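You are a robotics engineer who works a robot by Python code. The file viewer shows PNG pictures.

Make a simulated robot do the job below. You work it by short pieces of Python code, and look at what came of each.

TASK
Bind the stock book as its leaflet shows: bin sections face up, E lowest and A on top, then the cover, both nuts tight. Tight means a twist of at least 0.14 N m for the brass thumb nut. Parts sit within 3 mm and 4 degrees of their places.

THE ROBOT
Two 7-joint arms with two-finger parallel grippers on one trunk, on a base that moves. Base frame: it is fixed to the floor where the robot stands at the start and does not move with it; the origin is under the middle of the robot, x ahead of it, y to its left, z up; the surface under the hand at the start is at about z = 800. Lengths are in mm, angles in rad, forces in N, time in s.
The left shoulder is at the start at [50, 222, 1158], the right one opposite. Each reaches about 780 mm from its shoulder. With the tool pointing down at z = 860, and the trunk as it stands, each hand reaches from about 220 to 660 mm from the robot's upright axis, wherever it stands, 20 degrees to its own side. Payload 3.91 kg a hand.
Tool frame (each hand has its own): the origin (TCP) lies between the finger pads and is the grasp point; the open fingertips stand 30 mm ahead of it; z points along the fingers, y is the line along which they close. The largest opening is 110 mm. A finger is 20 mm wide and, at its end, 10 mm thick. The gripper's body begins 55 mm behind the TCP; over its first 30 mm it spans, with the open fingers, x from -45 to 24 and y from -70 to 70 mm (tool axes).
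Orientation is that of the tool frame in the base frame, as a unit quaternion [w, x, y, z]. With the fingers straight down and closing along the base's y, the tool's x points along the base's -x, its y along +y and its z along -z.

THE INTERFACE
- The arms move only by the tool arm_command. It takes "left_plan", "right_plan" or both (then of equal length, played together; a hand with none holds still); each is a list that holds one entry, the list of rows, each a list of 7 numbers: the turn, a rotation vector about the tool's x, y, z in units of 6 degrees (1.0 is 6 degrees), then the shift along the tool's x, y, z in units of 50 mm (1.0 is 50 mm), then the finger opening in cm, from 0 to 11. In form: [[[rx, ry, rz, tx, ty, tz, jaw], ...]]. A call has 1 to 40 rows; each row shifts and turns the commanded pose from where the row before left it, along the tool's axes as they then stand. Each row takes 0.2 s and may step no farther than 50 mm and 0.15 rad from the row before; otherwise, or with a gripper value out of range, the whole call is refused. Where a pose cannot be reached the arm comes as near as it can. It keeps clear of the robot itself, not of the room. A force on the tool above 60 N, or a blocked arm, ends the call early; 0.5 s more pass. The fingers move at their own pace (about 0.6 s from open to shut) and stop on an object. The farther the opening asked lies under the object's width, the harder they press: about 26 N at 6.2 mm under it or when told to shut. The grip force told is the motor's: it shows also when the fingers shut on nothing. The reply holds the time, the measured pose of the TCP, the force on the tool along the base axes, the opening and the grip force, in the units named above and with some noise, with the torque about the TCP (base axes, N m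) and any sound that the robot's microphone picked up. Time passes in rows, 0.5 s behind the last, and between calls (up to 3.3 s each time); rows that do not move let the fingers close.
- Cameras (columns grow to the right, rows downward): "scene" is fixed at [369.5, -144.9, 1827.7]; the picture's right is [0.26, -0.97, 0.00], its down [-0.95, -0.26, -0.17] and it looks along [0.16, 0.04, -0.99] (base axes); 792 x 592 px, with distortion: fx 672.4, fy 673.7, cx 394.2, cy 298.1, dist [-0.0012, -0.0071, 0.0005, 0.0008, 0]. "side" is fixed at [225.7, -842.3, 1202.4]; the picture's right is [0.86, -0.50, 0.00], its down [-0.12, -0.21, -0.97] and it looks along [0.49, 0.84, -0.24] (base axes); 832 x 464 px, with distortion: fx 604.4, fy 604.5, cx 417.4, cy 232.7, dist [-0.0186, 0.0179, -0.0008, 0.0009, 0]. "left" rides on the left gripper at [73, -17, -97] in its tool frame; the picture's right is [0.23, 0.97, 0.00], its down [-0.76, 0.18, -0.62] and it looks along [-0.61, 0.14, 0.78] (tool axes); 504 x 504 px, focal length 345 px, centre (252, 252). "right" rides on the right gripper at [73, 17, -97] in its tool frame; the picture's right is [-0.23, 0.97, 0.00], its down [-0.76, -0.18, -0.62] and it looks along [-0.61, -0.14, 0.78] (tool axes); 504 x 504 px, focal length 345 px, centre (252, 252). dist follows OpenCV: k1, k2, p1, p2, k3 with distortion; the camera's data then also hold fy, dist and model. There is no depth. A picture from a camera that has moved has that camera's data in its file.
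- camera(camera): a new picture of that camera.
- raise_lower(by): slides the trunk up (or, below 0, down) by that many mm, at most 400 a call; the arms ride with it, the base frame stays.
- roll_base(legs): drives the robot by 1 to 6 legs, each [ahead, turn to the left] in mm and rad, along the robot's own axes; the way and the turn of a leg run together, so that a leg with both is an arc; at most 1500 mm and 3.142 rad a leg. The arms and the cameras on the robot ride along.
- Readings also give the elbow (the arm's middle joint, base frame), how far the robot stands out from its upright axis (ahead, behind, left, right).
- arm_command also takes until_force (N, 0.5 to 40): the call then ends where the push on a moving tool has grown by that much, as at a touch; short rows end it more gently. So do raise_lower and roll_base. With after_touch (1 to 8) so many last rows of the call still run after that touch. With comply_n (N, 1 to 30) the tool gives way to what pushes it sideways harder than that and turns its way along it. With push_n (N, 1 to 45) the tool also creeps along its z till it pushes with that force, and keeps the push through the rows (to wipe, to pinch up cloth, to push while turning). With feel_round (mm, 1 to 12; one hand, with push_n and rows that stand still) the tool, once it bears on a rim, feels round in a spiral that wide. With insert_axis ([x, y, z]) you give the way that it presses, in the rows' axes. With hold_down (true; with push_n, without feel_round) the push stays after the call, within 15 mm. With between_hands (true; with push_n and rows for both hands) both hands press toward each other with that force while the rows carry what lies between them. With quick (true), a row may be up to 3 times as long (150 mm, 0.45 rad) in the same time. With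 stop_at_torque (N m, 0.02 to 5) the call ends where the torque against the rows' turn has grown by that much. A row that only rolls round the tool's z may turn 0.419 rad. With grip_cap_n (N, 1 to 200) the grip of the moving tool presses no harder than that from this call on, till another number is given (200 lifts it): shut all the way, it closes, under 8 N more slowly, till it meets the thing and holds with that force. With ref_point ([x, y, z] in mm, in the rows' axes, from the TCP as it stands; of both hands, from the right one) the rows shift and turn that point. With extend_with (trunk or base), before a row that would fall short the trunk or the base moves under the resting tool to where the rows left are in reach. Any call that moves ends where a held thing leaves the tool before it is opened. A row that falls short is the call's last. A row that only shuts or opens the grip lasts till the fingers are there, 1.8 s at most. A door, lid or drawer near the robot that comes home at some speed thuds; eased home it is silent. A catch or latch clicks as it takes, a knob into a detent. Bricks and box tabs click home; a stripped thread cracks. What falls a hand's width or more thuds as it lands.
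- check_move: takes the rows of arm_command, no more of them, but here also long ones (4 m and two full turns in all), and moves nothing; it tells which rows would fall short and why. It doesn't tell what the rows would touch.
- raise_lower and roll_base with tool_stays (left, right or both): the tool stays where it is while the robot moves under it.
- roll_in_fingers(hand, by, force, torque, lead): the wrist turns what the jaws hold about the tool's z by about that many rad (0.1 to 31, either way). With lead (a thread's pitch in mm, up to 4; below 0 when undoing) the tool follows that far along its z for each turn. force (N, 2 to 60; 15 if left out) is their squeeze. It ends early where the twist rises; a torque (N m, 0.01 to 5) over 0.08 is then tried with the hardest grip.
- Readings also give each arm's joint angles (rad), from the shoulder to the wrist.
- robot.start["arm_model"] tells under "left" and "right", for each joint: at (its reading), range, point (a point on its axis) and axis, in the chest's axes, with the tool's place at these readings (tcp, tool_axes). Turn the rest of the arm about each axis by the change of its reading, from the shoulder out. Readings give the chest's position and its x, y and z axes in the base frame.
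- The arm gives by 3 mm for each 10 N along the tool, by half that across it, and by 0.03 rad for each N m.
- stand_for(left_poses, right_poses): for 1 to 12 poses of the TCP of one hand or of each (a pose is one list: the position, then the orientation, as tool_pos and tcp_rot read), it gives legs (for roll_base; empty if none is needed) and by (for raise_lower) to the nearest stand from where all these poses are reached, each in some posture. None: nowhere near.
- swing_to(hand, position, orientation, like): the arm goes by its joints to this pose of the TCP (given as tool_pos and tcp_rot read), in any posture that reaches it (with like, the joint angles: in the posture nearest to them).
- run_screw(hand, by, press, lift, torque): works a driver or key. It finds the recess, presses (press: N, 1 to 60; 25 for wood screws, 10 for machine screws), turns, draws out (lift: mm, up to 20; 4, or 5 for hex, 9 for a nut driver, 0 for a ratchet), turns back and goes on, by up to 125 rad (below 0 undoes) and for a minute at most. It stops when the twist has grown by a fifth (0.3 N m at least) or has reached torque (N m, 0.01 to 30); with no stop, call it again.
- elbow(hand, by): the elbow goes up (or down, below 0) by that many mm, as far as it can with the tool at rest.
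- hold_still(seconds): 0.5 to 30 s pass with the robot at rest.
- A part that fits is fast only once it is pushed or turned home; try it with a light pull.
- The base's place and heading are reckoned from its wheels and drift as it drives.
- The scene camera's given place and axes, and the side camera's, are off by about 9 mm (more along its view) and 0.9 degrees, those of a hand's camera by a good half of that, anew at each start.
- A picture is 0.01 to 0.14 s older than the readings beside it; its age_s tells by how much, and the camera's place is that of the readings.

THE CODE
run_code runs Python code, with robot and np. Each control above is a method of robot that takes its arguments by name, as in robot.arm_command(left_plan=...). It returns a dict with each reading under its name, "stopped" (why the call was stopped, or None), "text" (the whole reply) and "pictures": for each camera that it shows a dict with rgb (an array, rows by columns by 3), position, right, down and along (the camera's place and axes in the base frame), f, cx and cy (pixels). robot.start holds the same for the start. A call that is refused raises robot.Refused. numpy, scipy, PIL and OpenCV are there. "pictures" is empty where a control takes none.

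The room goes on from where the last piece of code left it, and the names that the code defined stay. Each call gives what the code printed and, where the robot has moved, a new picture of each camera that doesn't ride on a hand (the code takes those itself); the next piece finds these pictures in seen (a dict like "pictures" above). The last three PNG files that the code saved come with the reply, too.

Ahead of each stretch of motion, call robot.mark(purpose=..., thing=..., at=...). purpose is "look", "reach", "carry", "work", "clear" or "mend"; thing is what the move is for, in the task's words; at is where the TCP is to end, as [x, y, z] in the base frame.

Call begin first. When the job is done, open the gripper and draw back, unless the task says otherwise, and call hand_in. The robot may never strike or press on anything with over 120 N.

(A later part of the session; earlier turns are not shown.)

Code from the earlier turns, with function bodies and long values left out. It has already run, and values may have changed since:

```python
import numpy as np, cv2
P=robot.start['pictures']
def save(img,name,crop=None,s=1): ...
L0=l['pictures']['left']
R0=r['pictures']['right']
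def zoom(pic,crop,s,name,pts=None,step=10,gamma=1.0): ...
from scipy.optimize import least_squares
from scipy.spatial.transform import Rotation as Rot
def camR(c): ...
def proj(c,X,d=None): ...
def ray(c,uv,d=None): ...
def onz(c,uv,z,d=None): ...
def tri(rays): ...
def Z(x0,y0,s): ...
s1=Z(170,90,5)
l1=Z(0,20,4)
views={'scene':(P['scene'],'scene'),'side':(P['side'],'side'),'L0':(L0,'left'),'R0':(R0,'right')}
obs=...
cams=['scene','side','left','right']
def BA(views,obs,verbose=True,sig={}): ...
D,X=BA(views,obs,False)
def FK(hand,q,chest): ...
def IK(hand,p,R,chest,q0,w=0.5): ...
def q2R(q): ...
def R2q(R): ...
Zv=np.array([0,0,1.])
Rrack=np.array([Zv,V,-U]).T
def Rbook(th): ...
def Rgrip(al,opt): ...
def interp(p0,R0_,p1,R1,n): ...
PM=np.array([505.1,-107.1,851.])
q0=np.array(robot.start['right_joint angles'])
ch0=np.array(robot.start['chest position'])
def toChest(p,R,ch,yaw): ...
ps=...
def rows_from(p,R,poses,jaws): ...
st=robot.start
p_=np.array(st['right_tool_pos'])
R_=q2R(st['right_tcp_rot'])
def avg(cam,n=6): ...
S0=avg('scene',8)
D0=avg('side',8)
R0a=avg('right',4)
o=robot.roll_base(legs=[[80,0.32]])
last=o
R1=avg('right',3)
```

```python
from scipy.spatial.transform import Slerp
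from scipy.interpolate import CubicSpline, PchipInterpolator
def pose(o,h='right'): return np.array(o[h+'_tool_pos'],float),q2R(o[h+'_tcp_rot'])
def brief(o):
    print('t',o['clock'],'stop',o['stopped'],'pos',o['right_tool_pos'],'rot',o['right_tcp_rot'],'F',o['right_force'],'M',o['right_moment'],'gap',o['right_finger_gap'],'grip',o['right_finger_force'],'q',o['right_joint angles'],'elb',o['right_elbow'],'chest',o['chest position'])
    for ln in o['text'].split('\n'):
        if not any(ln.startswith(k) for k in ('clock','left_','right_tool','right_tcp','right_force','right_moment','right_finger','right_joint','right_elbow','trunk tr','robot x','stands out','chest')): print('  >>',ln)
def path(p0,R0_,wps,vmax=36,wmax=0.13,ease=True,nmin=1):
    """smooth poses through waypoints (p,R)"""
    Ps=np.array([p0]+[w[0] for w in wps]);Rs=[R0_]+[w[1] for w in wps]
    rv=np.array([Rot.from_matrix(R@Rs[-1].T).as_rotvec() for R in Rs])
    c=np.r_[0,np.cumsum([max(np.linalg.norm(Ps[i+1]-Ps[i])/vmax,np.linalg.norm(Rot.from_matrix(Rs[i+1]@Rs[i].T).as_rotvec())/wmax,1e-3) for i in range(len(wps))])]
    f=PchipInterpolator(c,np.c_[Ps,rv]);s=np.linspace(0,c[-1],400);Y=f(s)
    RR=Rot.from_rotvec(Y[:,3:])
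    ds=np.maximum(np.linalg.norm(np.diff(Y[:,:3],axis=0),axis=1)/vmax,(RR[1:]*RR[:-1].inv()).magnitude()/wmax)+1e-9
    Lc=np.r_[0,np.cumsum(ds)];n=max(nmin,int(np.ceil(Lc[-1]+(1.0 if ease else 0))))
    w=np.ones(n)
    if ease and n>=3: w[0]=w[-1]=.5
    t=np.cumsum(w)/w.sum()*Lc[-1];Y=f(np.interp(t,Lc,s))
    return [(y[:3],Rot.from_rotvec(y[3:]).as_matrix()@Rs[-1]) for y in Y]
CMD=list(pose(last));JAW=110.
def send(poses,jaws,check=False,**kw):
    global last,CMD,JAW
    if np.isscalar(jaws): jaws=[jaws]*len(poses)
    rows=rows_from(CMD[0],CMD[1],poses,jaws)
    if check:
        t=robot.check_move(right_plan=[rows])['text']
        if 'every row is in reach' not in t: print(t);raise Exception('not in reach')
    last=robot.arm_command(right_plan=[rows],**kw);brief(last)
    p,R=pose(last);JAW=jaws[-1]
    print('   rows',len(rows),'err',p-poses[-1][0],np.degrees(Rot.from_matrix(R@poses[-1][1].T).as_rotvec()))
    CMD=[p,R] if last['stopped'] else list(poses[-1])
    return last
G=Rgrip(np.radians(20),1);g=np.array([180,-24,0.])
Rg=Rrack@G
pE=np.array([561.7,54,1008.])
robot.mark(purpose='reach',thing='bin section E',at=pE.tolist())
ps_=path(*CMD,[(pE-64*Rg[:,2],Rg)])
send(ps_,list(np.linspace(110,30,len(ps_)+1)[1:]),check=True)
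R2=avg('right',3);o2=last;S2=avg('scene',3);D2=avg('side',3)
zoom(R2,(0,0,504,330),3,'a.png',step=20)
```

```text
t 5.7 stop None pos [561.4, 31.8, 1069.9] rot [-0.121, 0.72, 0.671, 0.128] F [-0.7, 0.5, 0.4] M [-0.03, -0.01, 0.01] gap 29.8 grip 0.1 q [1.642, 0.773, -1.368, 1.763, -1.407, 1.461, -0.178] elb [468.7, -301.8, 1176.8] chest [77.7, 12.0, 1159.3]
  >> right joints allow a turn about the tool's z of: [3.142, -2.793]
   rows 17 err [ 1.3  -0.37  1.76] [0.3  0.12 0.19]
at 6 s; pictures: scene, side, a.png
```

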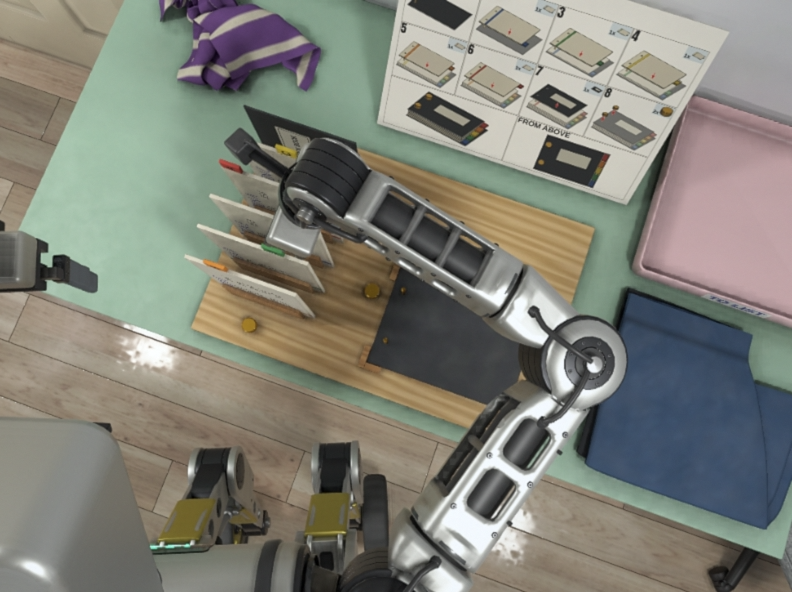

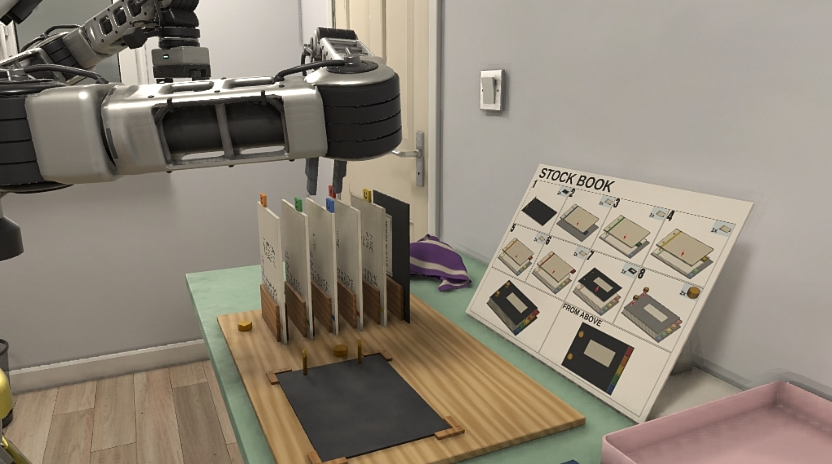

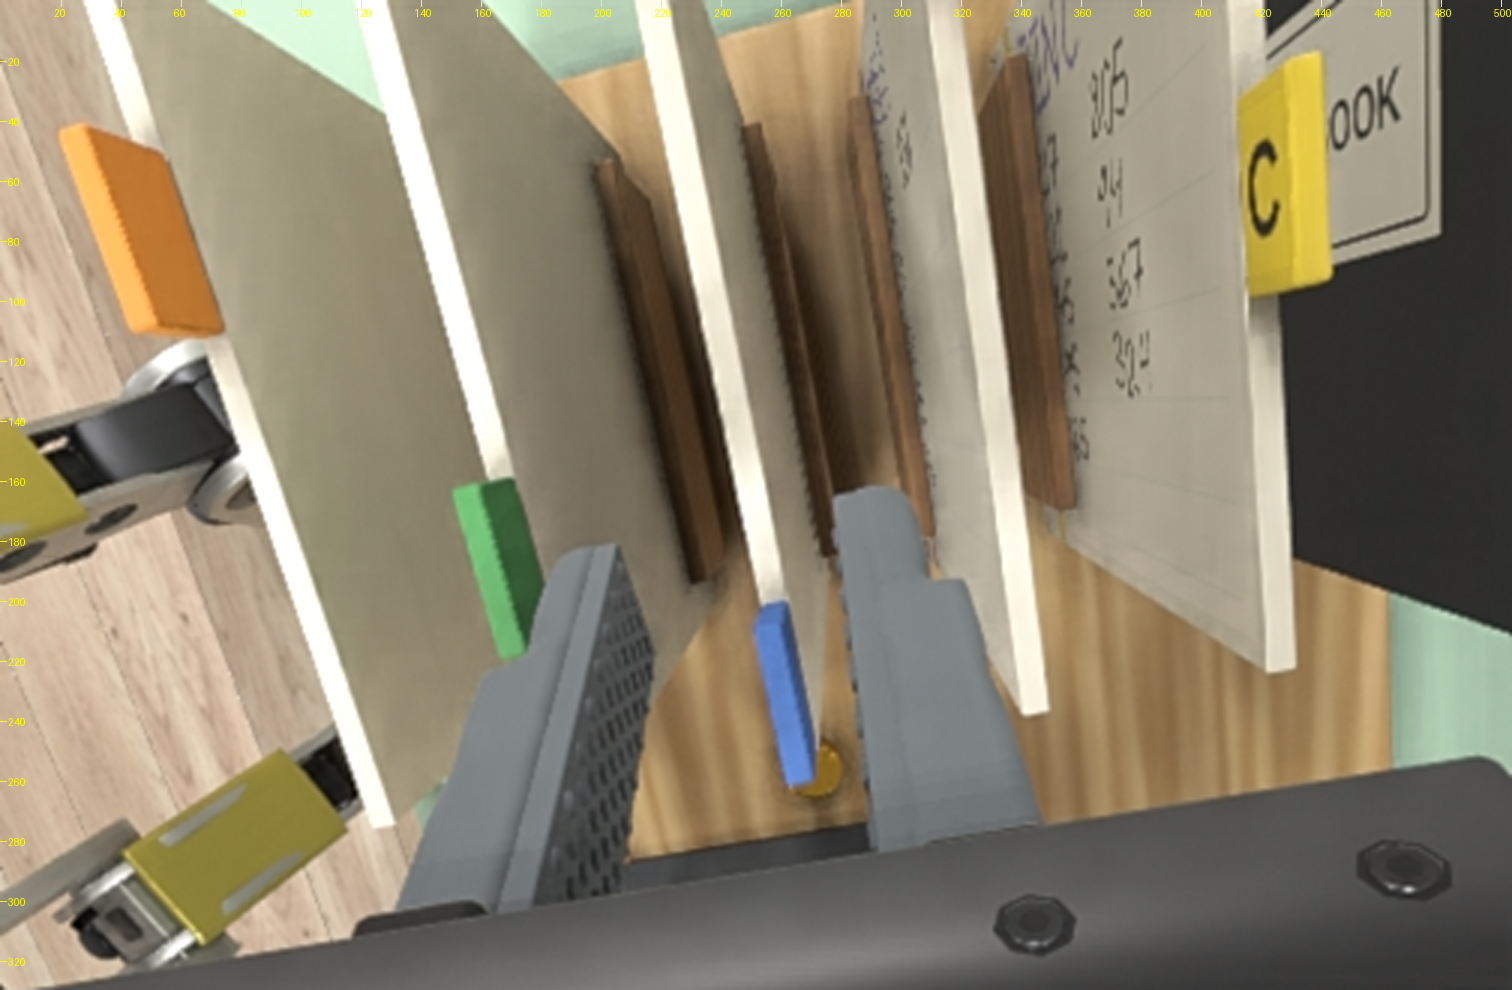

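```python
zoom(R1,(100,0,450,260),4,'a.png',step=20)
zoom(D2,(250,150,420,250),8,'b.png',step=10)
def toolcam(c,o):
    p,R=pose(o);return R.T@(c['position']-p),R.T@camR(c)
print(toolcam(R2,o2));print(toolcam(R0a,robot.start))
oo=robot.camera(camera='right');print(oo.keys())
```

```text
(array([ 73.01,  15.28, -95.44]), array([[-0.23, -0.76, -0.61],
       [ 0.97, -0.18, -0.14],
       [-0.  , -0.62,  0.78]]))
(array([ 73.8 ,  17.79, -94.86]), array([[-0.23, -0.76, -0.61],
       [ 0.97, -0.18, -0.14],
       [ 0.  , -0.62,  0.78]]))
dict_keys(['stopped', 'text', 'taken', 'pictures'])
at 6 s; pictures: a.png, b.png
```

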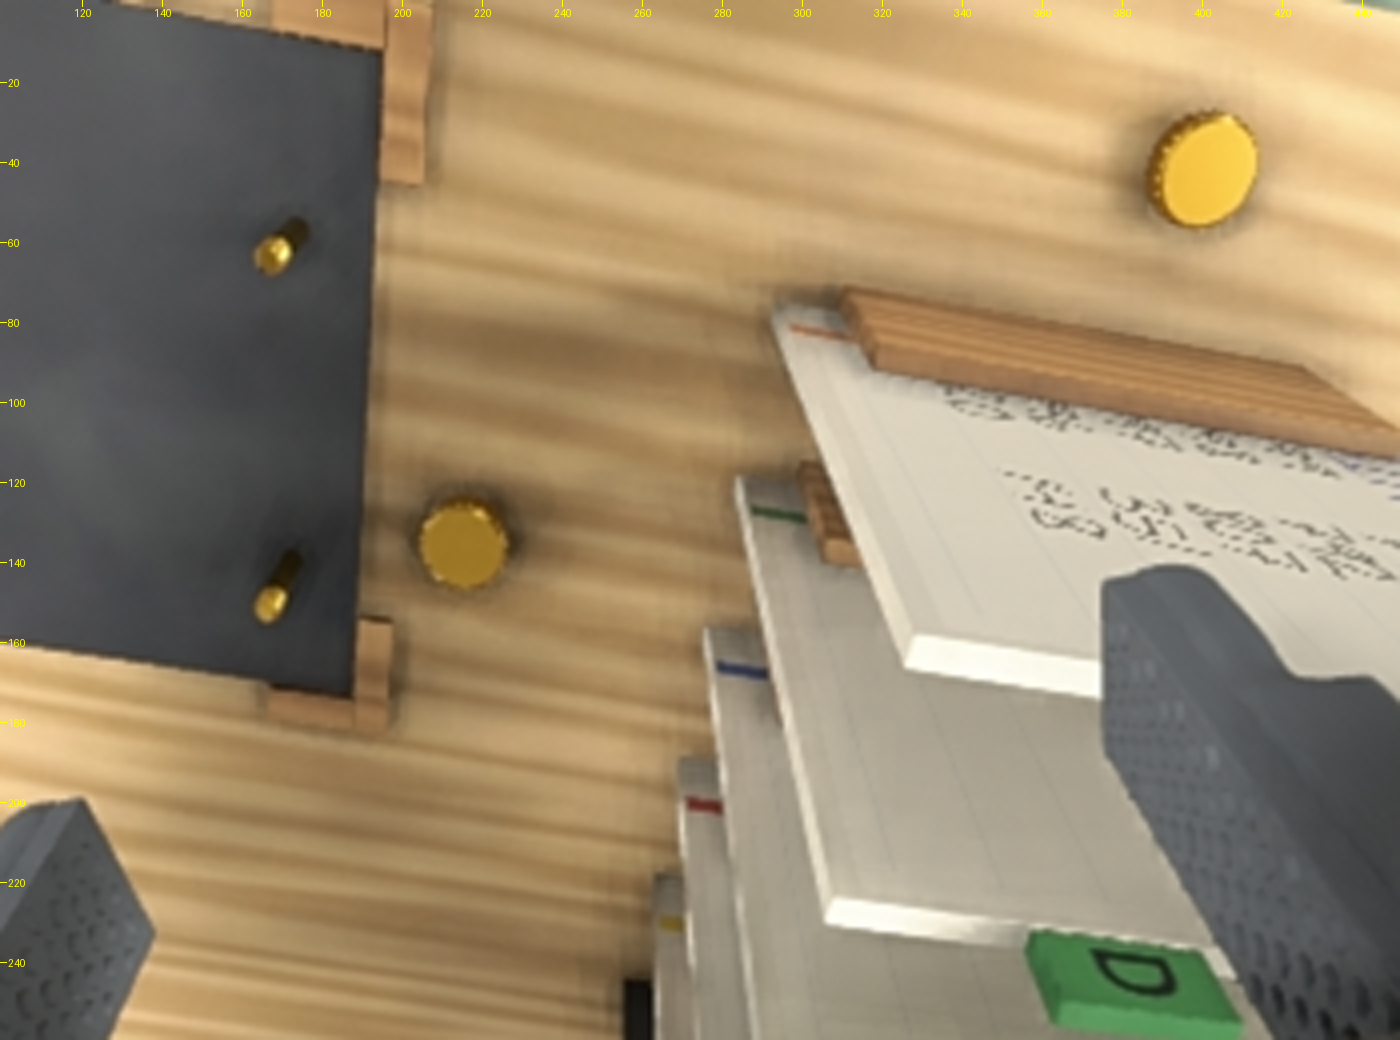

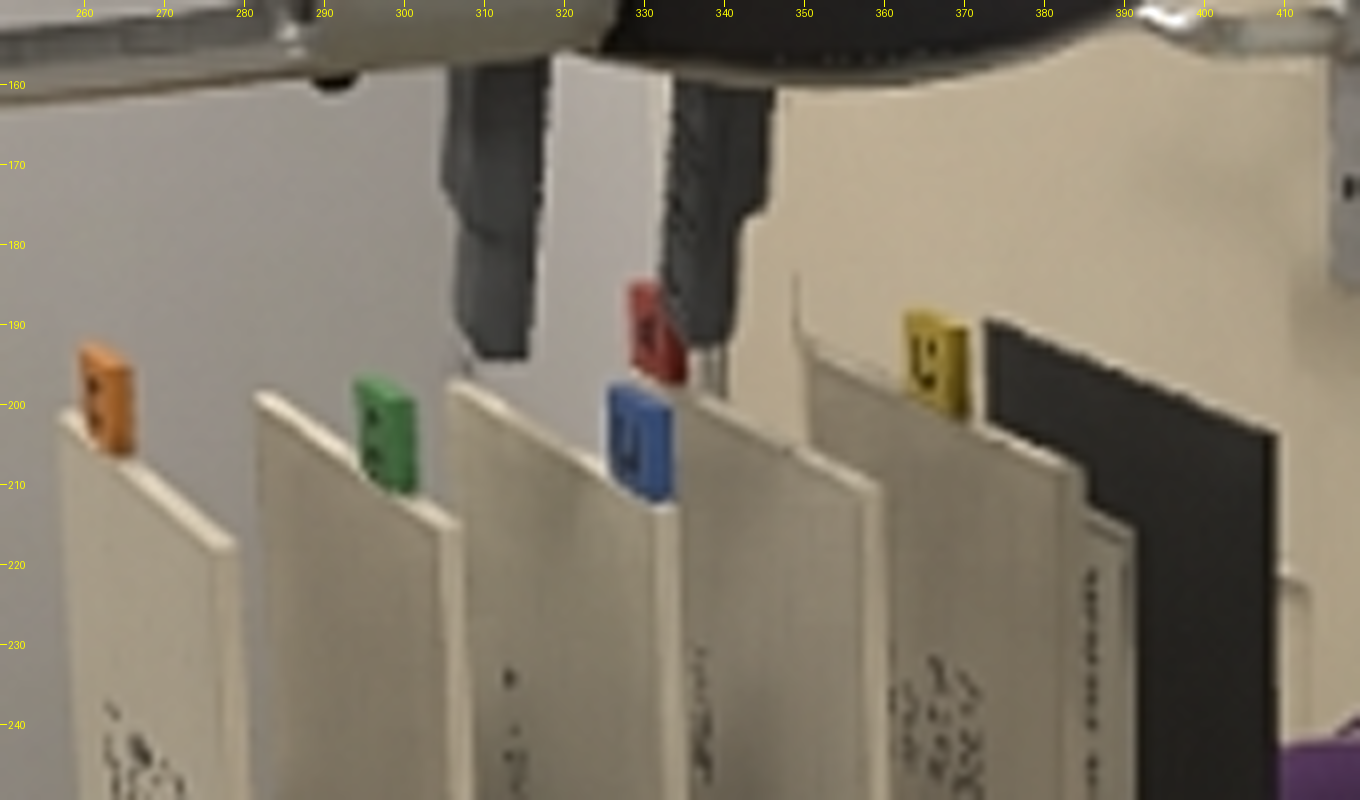

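```python
for i in range(4):
    c=robot.camera(camera='right')['pictures']['right'];print(c['position'],np.round(c['along'],4).tolist(),np.round(c['right'],4).tolist(),c['age_s'])
print('R0',R0['position'],R0a['position'],P['right']['position'],'R1',R1['position'],'R2',R2['position'])
print('cmd',CMD[0],CMD[1].T@(c['position']-CMD[0]))
pR1=np.array([477.6,-30.5,1079.5]);RR1=q2R([-0.001,-0.154,0.988,0.0]);print(RR1.T@(R1['position']-pR1))
print(toolcam(L0,robot.start)[0] , q2R(robot.start['left_tcp_rot']).T@(L0['position']-robot.start['left_tool_pos']))
ch=np.array(o2['chest position']);C=np.array(o2['chest axes']).T
pf,Rf,_=FK('right',o2['right_joint angles'],np.zeros(3));print('FK',ch+C@pf)
```

```text
[ 579.4   66.  1184.7] [-0.1641, -0.2887, -0.9433] [0.9563, -0.281, -0.0804] 0.125
[ 579.4   66.  1184.7] [-0.1641, -0.2887, -0.9433] [0.9563, -0.281, -0.0804] 0.125
[ 579.4   66.  1184.7] [-0.1641, -0.2887, -0.9433] [0.9563, -0.281, -0.0804] 0.125
[ 579.4   66.  1184.7] [-0.1641, -0.2887, -0.9433] [0.9563, -0.281, -0.0804] 0.125
R0 [ 294.6 -147.7 1175.1] [ 294.6 -147.7 1175.1] [ 294.6 -147.7 1175.1] R1 [ 402.8  -36.9 1175.1] R2 [ 579.4   66.  1184.7]
cmd [ 560.1    32.17 1068.14] [ 72.9   16.77 -97.51]
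[ 73.39  16.7  -95.45]
[  62.5   284.66 -177.43] [ 74.03 -15.85 -97.5 ]
FK [ 561.25   31.51 1070.9 ]
at 6 s; pictures: none, as the robot has not moved
```

```python
r2=Z(100,0,4);r3=Z(0,0,3);d3=Z(250,150,8);r0z=Z(305,145,12);dz=Z(290,328,14);sz=Z(355,260,12)
views['R1']=(R1,'right');views['R2']=(R2,'right')
obs['bNL']['R1']=r2(383,50);obs['bFL']['R1']=r2(353,698)
obs['pNt']['R1']=r2(269,260);obs['pFt']['R1']=r2(267,610);obs['pNb']['R1']=r2(296,231);obs['pFb']['R1']=r2(291,560)
obs['n1']['R1']=r2(462,547);obs['n2']['R1']=r2(1209,169)
obs['Br']['R1']=r2(908,650);obs['Dr']['R1']=r2(827,911)
obs['Br']['R2']=r3(383,826);obs['Ar']['R2']=r3(1036,713);obs['Cr']['R2']=r3(1281,670)
obs['Br']['side']=d3(227,548);obs['Dr']['side']=d3(451,524);obs['Ar']['side']=d3(873,489);obs['Cr']['side']=d3(1075,470)
obs['Bl']['side']=d3(68,413);obs['Dl']['side']=d3(263,395);obs['El']['side']=d3(456,383)
obs['Etr']={'R2':r3(801,785),'scene':s1(741,697),'side':d3(662,396)}
obs['Etl']={'R2':r3(770,611),'scene':s1(635,657),'side':d3(616,385)}
obs['Btr']={'R2':r3(143,331),'scene':s1(275,884),'side':d3(120,362),'L0':l1(739,889)}
obs['Btl']={'R2':r3(72,128),'scene':s1(169,850),'side':d3(89,346),'L0':l1(872,919)}
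obs['pNt'].update(scene=sz(366,965),side=dz(197,303),R0=r0z(276,335))
obs['pFt'].update(scene=sz(582,352),side=dz(972,165),R0=r0z(291,1076))
obs['n1'].update(scene=sz(203,364),side=dz(707,277),R0=r0z(702,748))
# fingertip corners seen by the right camera (tool frame, pixel)
tips=[((10,-55,30),r2(83,797)),((-10,-55,30),r2(155,932)),((10,55,30),r2(1102,581)),((-10,55,30),r2(1105,750)),((10,-14.9,30),r3(616,543)),((-10,-14.9,30),r3(654,665)),((10,14.9,30),r3(833,496))]
MR=np.mean([toolcam(R2,o2)[1],toolcam(R0a,robot.start)[1]],0)
al_=np.array([-73,-17,94.]);
TC={'position':np.array([73,17,-97.]),'right':MR[:,0],'down':MR[:,1],'along':MR[:,2],'f':345.,'cx':252.,'cy':252.}
for t,uv in tips: print(t,proj(TC,np.array(t,float))[0]-uv, proj(TC,np.array(t,float),D['right'])[0]-uv)
PRE={'L0','R0'}
def BA2(views,obs,extra=[],verbose=True):
    names=list(obs);hv=[v for v in views if views[v][1] in('left','right')]
    X0=np.array([tri([ray(views[v][0],uv) for v,uv in obs[n].items()]) for n in names])
    n0=24+3+6*len(hv)+2
    def unpack(x):
        D={c:x[6*i:6*i+6] for i,c in enumerate(cams)};dr=x[24:27];E={v:x[27+6*i:33+6*i] for i,v in enumerate(hv)}
        return D,dr,E,x[n0-2:n0],x[n0:].reshape(-1,3)
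    def pj(v,Xw,D,dr,E):
        c,k=views[v];d=D[k]+(E[v] if v in E else 0)
        if v in PRE: Xw=Rot.from_rotvec([0,0,dr[2]]).apply(Xw)+[dr[0],dr[1],0]
        return proj(c,Xw,d)
    idx={v:[i for i,n in enumerate(names) if v in obs[n]] for v in views};UV={v:np.array([obs[names[i]][v] for i in idx[v]]) for v in views}
    def res(x):
        D,dr,E,tp,X=unpack(x);o=[]
        for c in cams:
            k=1 if c in('scene','side') else .55
            o+=list(D[c][:3]/(np.array([5,5,8])*k));o+=list(D[c][3:]/(0.009*k))
        o+=list(dr/[2,2,.006]);o+=list(tp/[.7,.7])
        for v in hv: o+=list(E[v][:3]/.7)+list(E[v][3:]/.002)
        for v in views:
            if idx[v]: o+=list(((pj(v,X[idx[v]],D,dr,E)-UV[v])/0.5).ravel())
        for t,uv in tips: o+=list((proj(TC,np.array([t[0]+np.sign(t[0])*tp[0],t[1],t[2]+tp[1]]),D['right'])[0]-uv)/0.8)
        for v,Xw,uv in extra: o+=list((pj(v,Xw,D,dr,E)[0]-uv)/1.0)
        Xn=dict(zip(names,X))
        for grp in (['bNL','bFL','bFR','bNR','pNb','pFb'],['pNt','pFt'],['n1','n2'],['Bl','Br','Dl','Dr','El','Ar','Cl','Cr']):
            zz=np.array([Xn[k][2] for k in grp]);o+=list((zz-zz.mean())/.3)
        for a,b in (('pNt','pNb'),('pFt','pFb')): o+=list((Xn[a]-Xn[b])[:2]/.1)
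        return np.array(o)
    s=least_squares(res,np.r_[np.zeros(n0),X0.ravel()],x_scale='jac',loss='soft_l1')
    D,dr,E,tp,X=unpack(s.x);X=dict(zip(names,X))
    if verbose:
        for c in cams: print(c,D[c][:3],np.degrees(D[c][3:]))
        print('drift',dr[:2],np.degrees(dr[2]),'tip',tp)
        for v in E: print(v,E[v][:3],np.degrees(E[v][3:]))
        for n in names: print(n,X[n],{v:np.round(pj(v,X[n],D,dr,E)[0]-uv,1).tolist() for v,uv in obs[n].items()})
        print('tips',[np.round(proj(TC,np.array([t[0]+np.sign(t[0])*tp[0],t[1],t[2]+tp[1]]),D['right'])[0]-uv,1).tolist() for t,uv in tips])
        print('extra',[np.round(pj(v,Xw,D,dr,E)[0]-uv,1).tolist() for v,Xw,uv in extra])
    return D,X
p2=(pose(o2)[0]+CMD[0])/2;Rr2=pose(o2)[1]
extra=[('side',p2+Rr2@[-10,-14.9,30],d3(529,359))]
D,X=BA2(views,obs,extra)
```

```text
(10, -55, 30) [1.78 9.72] [4.86 7.38]
(-10, -55, 30) [ 3.49 12.09] [5.22 7.84]
(10, 55, 30) [11.4  7.6] [-3.06  9.01]
(-10, 55, 30) [10.21 10.14] [-3.14  8.6 ]
(10, -14.9, 30) [6.8  8.95] [4.35 7.79]
(-10, -14.9, 30) [7.5  7.25] [4.43 3.86]
(10, 14.9, 30) [5.88 9.46] [-1.28  9.31]
scene [ 3.09 -1.83 -0.39] [ 0.03 -0.31 -0.27]
side [0.25 5.38 1.84] [ 0.2  -0.48  0.03]
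left [-1.97 -2.12  5.67] [-0.04 -0.39 -0.19]
right [ 2.57  5.92 -4.68] [ 0.28  0.12 -0.17]
drift [ 1.28 -0.7 ] -0.07961751075360023 tip [-0.35 -0.4 ]
L0 [-0.11 -0.11  0.09] [-0.01 -0.04 -0.03]
R0 [ 0.16 -0.04 -0.23] [ 0.02  0.01 -0.  ]
R1 [ 0.17  0.19 -0.05] [ 0.01 -0.01  0.03]
R2 [ 0.3   0.23 -0.09] [-0.    0.06 -0.  ]
bNL [431.23 -82.07 813.17] {'scene': [-0.2, 0.3], 'side': [-0.7, -0.2], 'R0': [-0.2, -0.3], 'L0': [-0.0, 0.5], 'R1': [-0.2, 0.3]}
bFL [586.57 -93.2  813.19] {'scene': [0.1, -0.6], 'side': [-0.1, -0.4], 'R0': [-0.1, -0.3], 'R1': [-0.1, -0.1]}
bFR [ 569.84 -316.55  813.31] {'scene': [-0.3, 0.0], 'side': [0.1, 0.4], 'R0': [0.1, 0.1]}
bNR [ 415.37 -305.58  813.23] {'scene': [0.1, 0.1], 'R0': [0.1, 0.0]}
pNb [ 467.75 -102.69  813.21] {'side': [0.2, -0.3], 'R0': [0.1, 0.3], 'L0': [0.3, -0.2], 'R1': [0.2, -0.3]}
pFb [ 547.33 -108.42  813.24] {'side': [-0.0, -0.4], 'R0': [-0.2, -0.2], 'L0': [-0.0, -0.8], 'R1': [0.2, -0.1]}
pNt [ 467.75 -102.68  848.43] {'scene': [0.1, -0.7], 'side': [0.1, 0.7], 'R0': [0.3, 0.1], 'L0': [-0.2, -0.0], 'R1': [-0.3, -0.3]}
pFt [ 547.31 -108.41  848.36] {'scene': [0.2, -0.3], 'side': [-0.1, 0.3], 'R0': [0.2, -0.0], 'L0': [-0.1, 0.4], 'R1': [-0.1, 0.1]}
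n1 [537.07 -61.65 820.7 ] {'scene': [0.3, 0.4], 'side': [0.0, -0.1], 'R0': [0.0, 0.3], 'R1': [0.3, -0.1]}
n2 [436.96 104.32 820.78] {'scene': [-0.6, 0.4], 'side': [-0.2, 0.5], 'L0': [-0.1, 0.2], 'R1': [-0.1, 0.2]}
wNL [410.66 192.3  803.22] {'scene': [0.1, 0.1], 'L0': [0.1, 0.1]}
wFR [ 727.17 -370.09  805.94] {'scene': [0.1, -0.1], 'side': [-0.1, 0.0]}
wNR [ 371.89 -345.59  804.58] {'scene': [-0.1, -0.4], 'R0': [-0.2, -0.1]}
Bl [ 487.02  159.79 1010.46] {'scene': [0.2, -0.5], 'side': [-0.2, -0.2], 'L0': [0.1, -0.3]}
Br [ 476.29   11.53 1010.46] {'scene': [0.1, 0.6], 'side': [0.0, -0.3], 'R1': [0.0, 0.0], 'R2': [0.1, -0.1]}
Dl [ 528.36  156.89 1010.51] {'scene': [0.1, -0.5], 'side': [-0.1, 0.1], 'L0': [0.1, -0.4]}
Dr [ 518.34    8.56 1010.42] {'scene': [0.2, 0.7], 'side': [0.1, 0.1], 'R1': [0.1, 0.2]}
El [ 570.13  153.87 1010.43] {'scene': [0.5, -0.3], 'side': [-0.3, -0.3], 'L0': [0.2, -0.1]}
Ar [ 601.36    2.03 1010.41] {'scene': [0.3, 0.1], 'side': [-0.0, -0.4], 'L0': [-0.2, -0.0], 'R2': [-0.0, -0.2]}
Cl [ 652.92  148.21 1010.46] {'scene': [-0.0, 0.0], 'side': [0.1, 0.1]}
Cr [ 643.09   -1.2  1010.36] {'scene': [-0.0, 0.7], 'side': [-0.2, -0.3], 'R2': [0.2, -0.0]}
Kl [ 695.75  148.02 1013.33] {'scene': [0.0, -0.1], 'side': [-0.1, 0.0]}
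Kr [ 685.16   -6.53 1013.86] {'scene': [0.1, -0.1], 'side': [-0.2, 0.0]}
Bb [475.93  11.57 811.32] {'scene': [0.1, -0.1], 'side': [-0.1, 0.0]}
Db [517.49   9.39 811.55] {'scene': [-0.1, 0.2], 'side': [0.2, -0.0]}
Eb [559.61   7.44 810.97] {'scene': [-0.2, 0.3], 'side': [0.4, -0.1]}
Ab [601.06   3.94 811.36] {'scene': [-0.2, 0.3], 'side': [0.4, -0.1]}
Cb [642.58   0.21 810.67] {'scene': [-0.1, 0.1], 'side': [0.1, -0.0]}
Kb [684.67  -5.44 810.19] {'scene': [0.1, -0.2], 'side': [-0.3, 0.1]}
Etr [ 559.83    5.92 1030.25] {'R2': [-0.1, 0.2], 'scene': [-0.4, -1.2], 'side': [-0.1, 0.7]}
Etl [ 562.53   34.76 1027.91] {'R2': [-0.1, 0.2], 'scene': [-0.8, -0.7], 'side': [0.4, 0.5]}
Btr [ 483.03  101.24 1029.99] {'R2': [0.0, -0.1], 'scene': [-0.2, 0.5], 'side': [0.0, 0.2], 'L0': [-0.2, 0.2]}
Btl [ 484.83  128.96 1029.09] {'R2': [-0.0, 0.0], 'scene': [0.0, 0.2], 'side': [0.3, 0.1], 'L0': [0.1, 0.1]}
tips [[-0.5, 0.1], [-0.0, 1.1], [-0.1, -0.4], [-0.5, 0.0], [1.7, -0.2], [1.8, -3.5], [-1.7, 0.7]]
extra [[1.1, -1.3]]
at 6 s; pictures: none, as the robot has not moved
```

```python
psi=np.radians(-4.1)
U=np.array([np.cos(psi),np.sin(psi),0]);V=np.array([-np.sin(psi),np.cos(psi),0])
Rrack=np.array([Zv,V,-U]).T;Rg=Rrack@G
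TOP={'E':np.array([565.0,79.6,1010.4]),'D':(X['Dl']+X['Dr'])/2,'B':(X['Bl']+X['Br'])/2,'C':(X['Cl']+X['Cr'])/2,'A':X['Ar']+74.6*V,'K':(X['Kl']+X['Kr'])/2}
def gp(k): return TOP[k]-24*V-5*Zv
robot.mark(purpose='reach',thing='bin section E',at=gp('E').tolist())
ps_=path(*CMD,[(gp('E'),Rg)],vmax=22)
send(ps_,30)
Rc=avg('right',2)
zoom(Rc,(100,0,400,330),3,'a.png',step=20)
```

```text
t 7.1 stop None pos [563.9, 54.4, 1005.4] rot [-0.12, 0.72, 0.672, 0.126] F [-0.2, 0.5, 0.5] M [0.02, -0.01, 0.0] gap 29.8 grip 0.0 q [1.529, 0.719, -1.44, 1.747, -1.525, 1.333, -0.168] elb [475.8, -285.0, 1153.6] chest [78.4, 12.8, 1161.9]
  >> right joints allow a turn about the tool's z of: [3.142, -2.793]
   rows 5 err [ 0.62 -1.26  0.  ] [0.05 0.19 0.19]
at 7 s; pictures: scene, side, a.png
```

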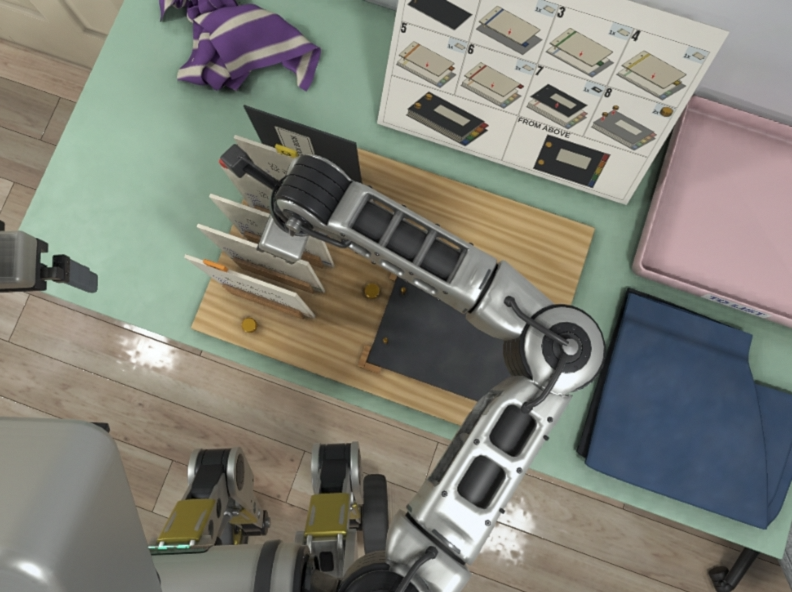

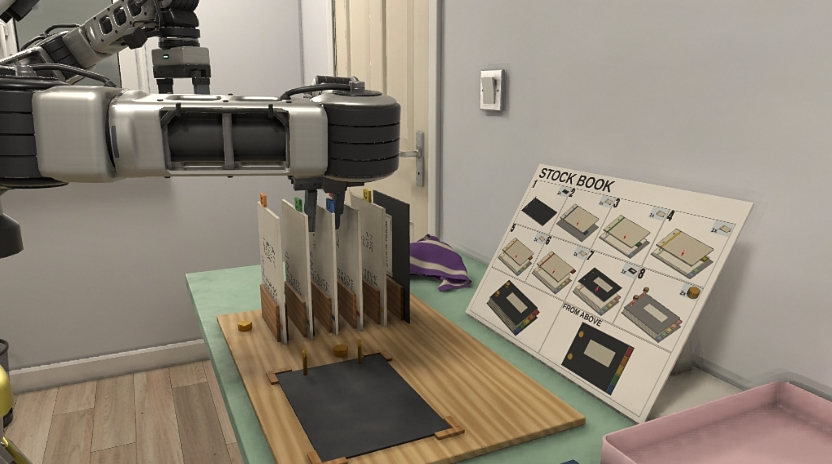

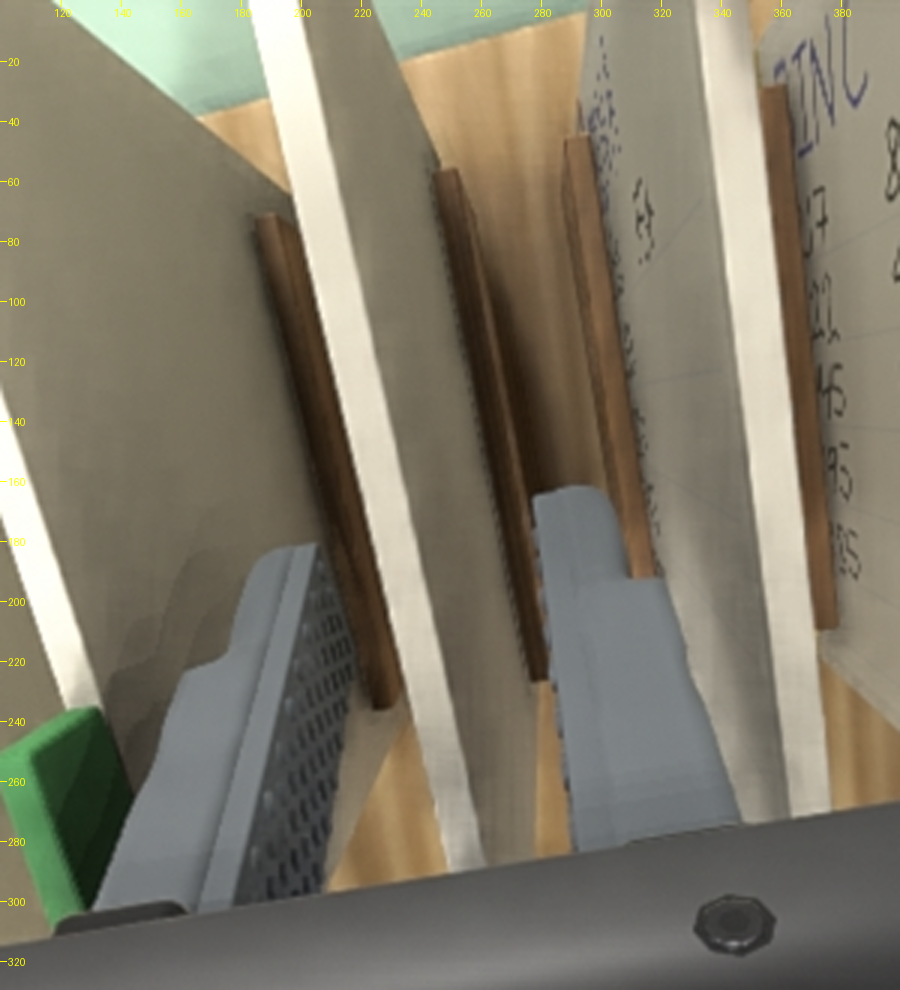

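```python
send([tuple(CMD)],0)
PM=(X['pNt']+X['pFt'])/2;ZB=X['pNb'][2]-2.7
INRACK=set('EDCBAK')
def boxd(Pts,c,R,h):
    q=np.abs((Pts-c)@R)-h;return np.linalg.norm(np.maximum(q,0),axis=1)+np.minimum(q.max(1),0)
RB=np.array([U,V,Zv]).T
def obstacles(skip=None,posts=True):
    B={}
    for k,t in TOP.items():
        if k!=skip:
            if k in INRACK: B['plate'+k]=(np.array([t[0],t[1],920.]),RB,np.array([2.5,77,110]))
            B['wall'+k]=(np.array([t[0],t[1],842.]),RB,np.array([10,62,32]))
    if posts:
        for k in('pNt','pFt'): B[k]=(X[k]-[0,0,18],RB,np.array([3,3,18]))
    B['board']=(np.array([569,-89,ZB-6]),RB,np.array([178,270,6]))
    B['trousers']=(np.array([505,-600,815]),RB,np.array([135,172,20]))
    B['tray']=(np.array([780,-620,830]),RB,np.array([130,185,35]))
    B['leaflet']=(np.array([890,-210,950]),RB,np.array([100,215,150]))
    return B
bb,aa=np.meshgrid(np.linspace(-15,185,21),np.linspace(-77,77,15));PL=np.c_[bb.ravel(),aa.ravel(),0*aa.ravel()]
def boxpts(lo,hi,n=4): return np.array(np.meshgrid(*[np.linspace(a,b,n) for a,b in zip(lo,hi)])).reshape(3,-1).T
def handpts(j): return np.vstack([boxpts([-24,-56,-135],[24,56,-55]),boxpts([-45,-25,-110],[-24,25,-62],2),boxpts([55,0,-120],[95,37,-80],2),boxpts([-10,j/2,0],[10,j/2+10,30],2),boxpts([-10,-j/2-10,0],[10,-j/2,30],2),boxpts([-10,j/2,-55],[10,j/2+15,5],2),boxpts([-10,-j/2-15,-55],[10,-j/2,5],2),boxpts([-40,-40,-230],[40,40,-150],2)])
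def clear(poses,skip,held=True,j=5,posts=True,p0=None):
    B=obstacles(skip,posts);out=[]
    for i,(p,R) in enumerate(poses):
        dh={k:boxd(p+handpts(j)@R.T,*b).min() for k,b in B.items()};kh=min(dh,key=dh.get);s=f'{i} {p} hand {kh} {dh[kh]:.0f}'
        if held:
            Rp=R@G.T;W=p+(PL-g)@Rp.T;dp={k:boxd(W,*b).min()-2.5 for k,b in B.items()};kp=min(dp,key=dp.get);s+=f' plate {kp} {dp[kp]:.0f} zmin {W[:,2].min():.0f} ymax {W[:,1].max():.0f}'
        print(s)
def tool_at(hole,th,yaw=0.):
    Rp=Rot.from_rotvec([0,0,yaw]).as_matrix()@Rbook(th);return hole+Rp@g,Rp@G
def carry_path(k,end):
    p0,R0_=CMD;rv=Rot.from_matrix(end[1]@R0_.T).as_rotvec();Rt=lambda t:Rot.from_rotvec(rv*t).as_matrix()@R0_
    a=p0-170*V+84*Zv
    def mid(t,s,z):
        q=a+(end[0]-a)*s;q[2]=z;return (q,Rt(t))
    return path(p0,R0_,[(p0+48*Zv-22*V,R0_),(p0+78*Zv-100*V,R0_),(a,Rt(.03)),mid(.36,.55,1072),mid(.72,.9,990),end],vmax=38,wmax=.135)
HOV=tool_at(PM+[0,0,13],np.radians(6))
cp=carry_path('E',HOV);clear(cp,'E')
print(robot.check_move(right_plan=[rows_from(*CMD,cp,[0]*len(cp))])['text'])
```

```text
t 7.7 stop None pos [564.0, 54.4, 1005.5] rot [-0.119, 0.72, 0.671, 0.126] F [-0.3, -0.7, 0.7] M [-0.01, -0.01, -0.07] gap 4.4 grip 26.0 q [1.529, 0.719, -1.44, 1.747, -1.525, 1.333, -0.168] elb [475.8, -285.0, 1153.6] chest [78.4, 12.8, 1161.9]
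  >> right_mean force: [0.05, 0.21, 0.23]
  >> right joints allow a turn about the tool's z of: [3.142, -2.793]
   rows 1 err [ 0.72 -1.26  0.1 ] [-0.02  0.13  0.09]
0 [ 562.95   50.98 1023.06] hand plateD 22 plate board 15 zmin 828 ymax 152
1 [ 561.64   32.75 1054.3 ] hand plateD 27 plate wallD 29 zmin 859 ymax 133
2 [ 559.36    0.95 1071.83] hand plateD 29 plate wallD 29 zmin 877 ymax 102
3 [ 556.85  -34.13 1081.72] hand plateA 42 plate wallD 32 zmin 887 ymax 67
4 [ 554.55  -70.29 1086.54] hand plateA 68 plate wallD 34 zmin 891 ymax 32
5 [ 552.01 -106.67 1089.25] hand plateD 100 plate plateD 35 zmin 893 ymax -0
6 [ 544.33 -140.32 1088.3 ] hand plateD 128 plate plateD 37 zmin 890 ymax -23
7 [ 535.02 -160.54 1085.66] hand plateD 145 plate plateD 36 zmin 888 ymax -29
8 [ 526.14 -175.44 1082.47] hand plateD 157 plate plateD 35 zmin 887 ymax -31
9 [ 517.77 -188.25 1078.77] hand plateD 168 plate plateD 35 zmin 888 ymax -32
10 [ 510.14 -200.49 1074.41] hand plateD 179 plate plateD 36 zmin 891 ymax -33
11 [ 503.64 -213.49 1068.48] hand plateD 190 plate plateD 39 zmin 895 ymax -36
12 [ 497.54 -226.28 1058.45] hand leaflet 196 plate plateD 44 zmin 896 ymax -40
13 [ 491.85 -238.22 1044.84] hand leaflet 195 plate plateD 49 zmin 895 ymax -45
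14 [ 486.76 -248.9  1028.61] hand board 190 plate plateD 54 zmin 894 ymax -51
15 [ 482.45 -257.93 1010.72] hand board 167 plate plateD 60 zmin 892 ymax -57
16 [ 479.13 -264.89  992.12] hand trousers 142 plate pNt 57 zmin 890 ymax -62
17 [ 476.56 -270.3   972.11] hand trousers 115 plate pNt 51 zmin 888 ymax -68
18 [ 474.24 -275.14  948.85] hand trousers 86 plate pNt 42 zmin 883 ymax -75
19 [ 472.37 -279.07  922.91] hand trousers 53 plate pNt 31 zmin 875 ymax -83
20 [ 471.13 -281.68  894.85] hand trousers 22 plate pNt 18 zmin 865 ymax -87
21 [ 470.79 -282.38  880.21] hand trousers 4 plate pNt 10 zmin 860 ymax -85
every row is in reach
at 8 s; pictures: scene, side
```

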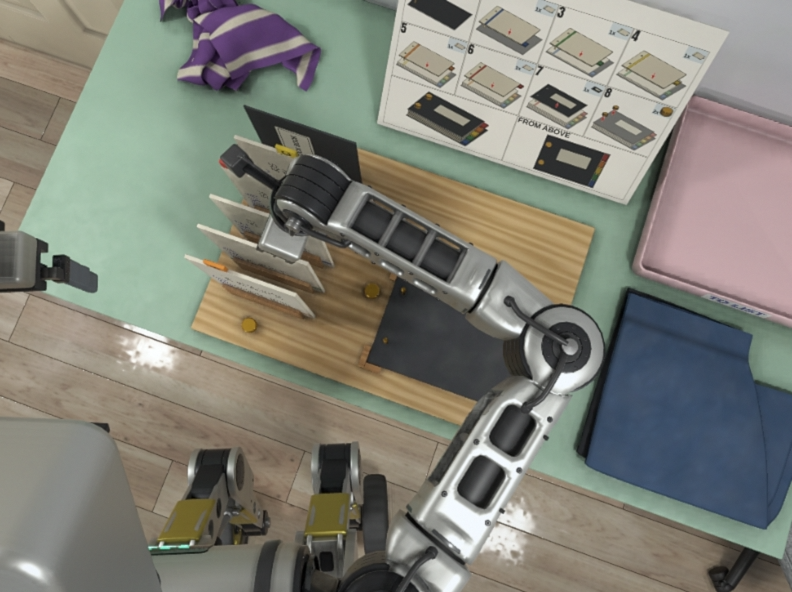

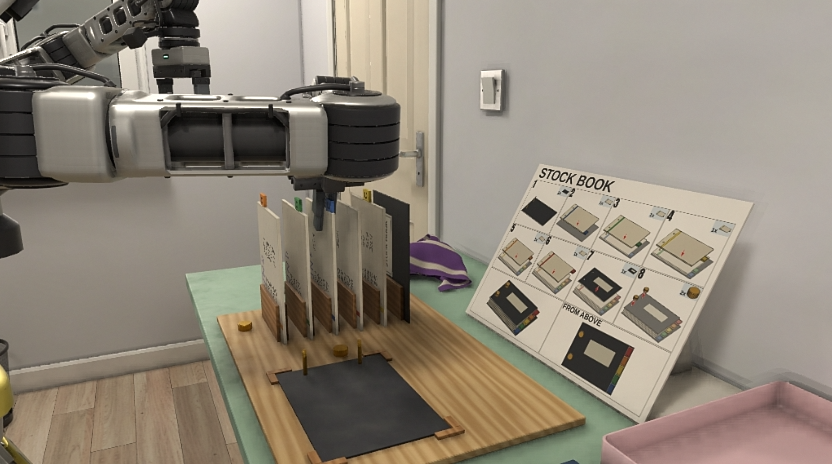

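```python
Sd=avg('side',4);Sc=avg('scene',2)
zoom(Sd,(130,0,230,110),9,'a.png',step=10,gamma=.6)
zoom(R0a,(0,120,130,320),6,'b.png',step=10,gamma=.6)
print(tri([ray(S0,(631,291),D['scene']),ray(D0,(574,460),D['side'])]))
pl,Rl=pose(last,'left')
for t in [(0,0,30),(0,0,0),(0,0,-55),(0,0,-85),(0,0,-110),(0,0,-135),(0,0,-190)]:
    print(t,proj(Sd,pl+Rl@np.array(t,float),D['side'])[0])
for t in [(24,-56,-70),(-24,-56,-70),(24,56,-70),(-45,0,-70)]:
    print(t,proj(Sd,pl+Rl@np.array(t,float),D['side'])[0])
zoom(S0,(560,275,680,480),6,'c.png',step=10,gamma=.6)
```

```text
[ 640.29 -441.96  819.83]
(0, 0, 30) [186.1  127.25]
(0, 0, 0) [184.48 109.31]
(0, 0, -55) [181.46  75.8 ]
(0, 0, -85) [179.79  57.17]
(0, 0, -110) [178.38  41.45]
(0, 0, -135) [176.95  25.54]
(0, 0, -190) [173.76 -10.11]
(24, -56, -70) [183.12  65.24]
(-24, -56, -70) [210.99  65.89]
(24, 56, -70) [151.46  67.12]
(-45, 0, -70) [205.52  67.06]
at 8 s; pictures: a.png, b.png, c.png
```

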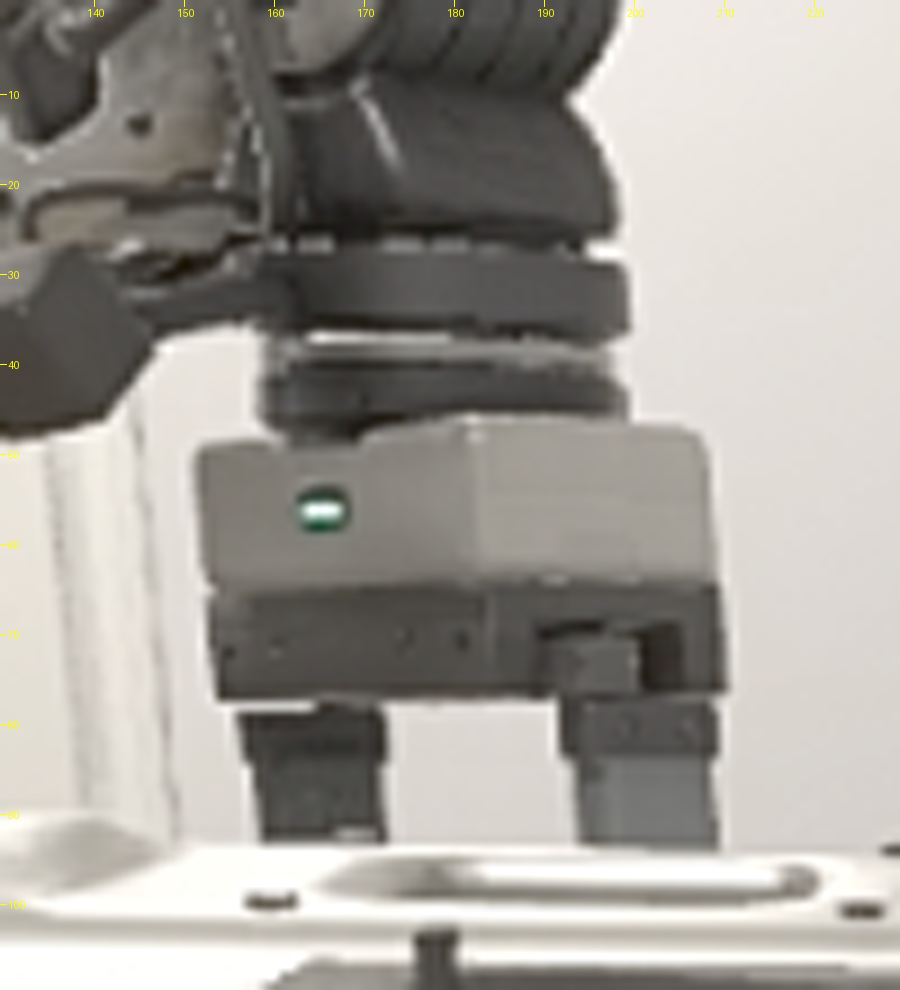

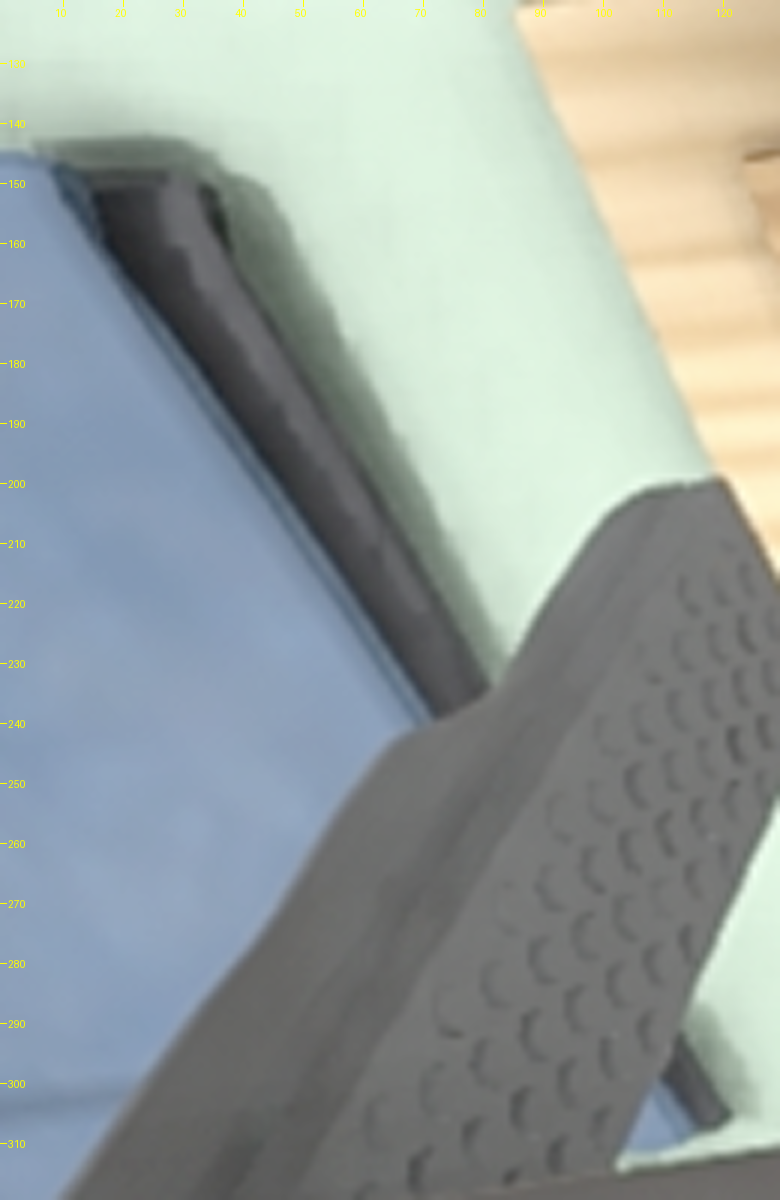

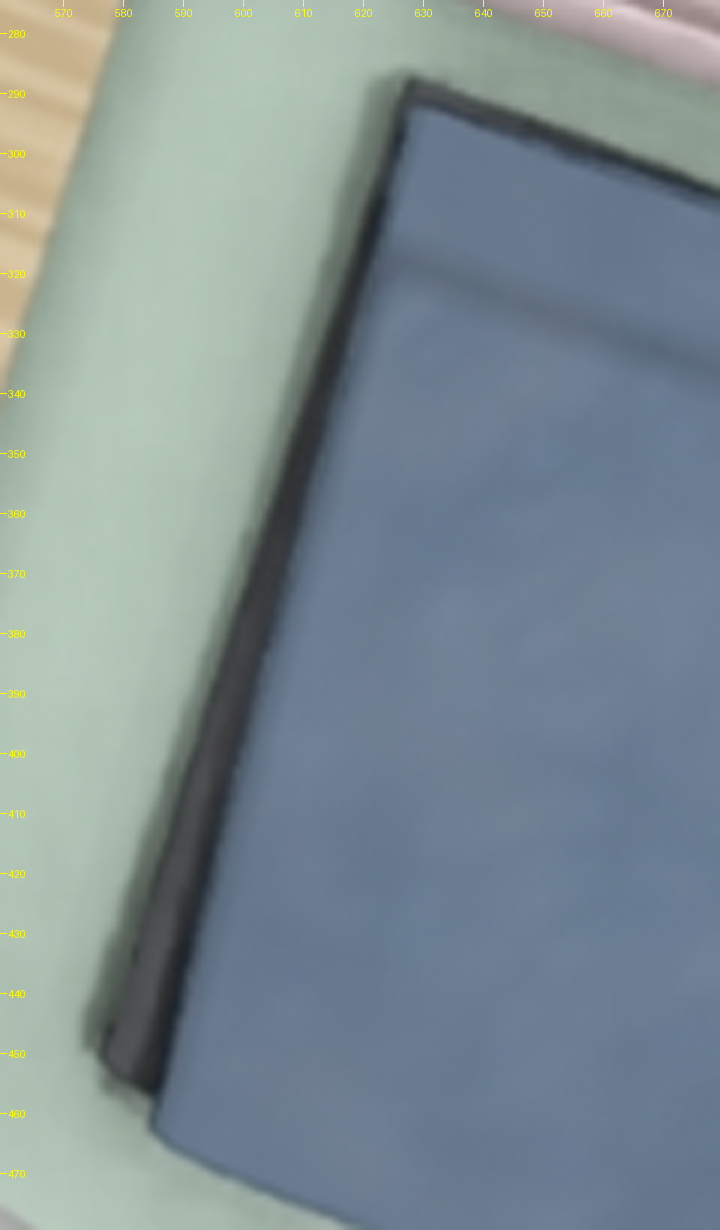

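```python
print(tri([ray(S0,(585,462),D['scene']),ray(R0a,(8,146),D['right'])]))
def handpts(j): return np.vstack([boxpts([-24,-56,-103],[24,56,-54]),boxpts([-32,-32,-160],[32,32,-103],3),boxpts([-45,-25,-110],[-24,25,-62],2),boxpts([55,0,-125],[95,37,-80],2),boxpts([-10,j/2,0],[10,j/2+10,30],2),boxpts([-10,-j/2-10,0],[10,-j/2,30],2),boxpts([-10,j/2,-55],[10,j/2+15,5],2),boxpts([-10,-j/2-15,-55],[10,-j/2,5],2),boxpts([-40,-40,-230],[40,40,-150],2)])
HOV=tool_at(PM+[0,0,14],np.radians(7))
cp=carry_path('E',HOV);clear(cp[-3:],'E')
robot.mark(purpose='carry',thing='bin section E',at=HOV[0].tolist())
send(cp,0);INRACK.discard('E')
Sh=avg('scene',6);Dh=avg('side',4);Rh=avg('right',3)
zoom(Sh,(350,245,440,375),9,'a.png',step=5)
zoom(Rh,(120,0,400,300),4,'b.png',step=20)
zoom(Dh,(250,310,420,400),8,'c.png',step=10)
```

```text
[ 374.59 -429.02  825.93]
0 [ 472.4  -278.71  925.18] hand trousers 65 plate pNt 30 zmin 874 ymax -84
1 [ 471.15 -281.33  898.33] hand board 38 plate pNt 18 zmin 866 ymax -87
2 [ 470.82 -282.03  884.33] hand board 23 plate pNt 11 zmin 861 ymax -85
t 13.4 stop None pos [472.1, -284.4, 883.5] rot [-0.647, 0.733, -0.139, 0.155] F [0.1, 0.4, -0.8] M [-0.12, 0.01, 0.06] gap 4.5 grip 25.7 q [1.47, 1.747, -2.484, 1.658, 0.45, 1.122, -1.145] elb [244.0, -475.1, 1147.5] chest [78.4, 12.8, 1162.1]
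  >> right joints allow a turn about the tool's z of: [4.189, -1.92]
   rows 22 err [ 1.28 -2.37 -0.83] [-0.11 -0.31  0.07]
at 13 s; pictures: scene, side, a.png, b.png, c.png
```

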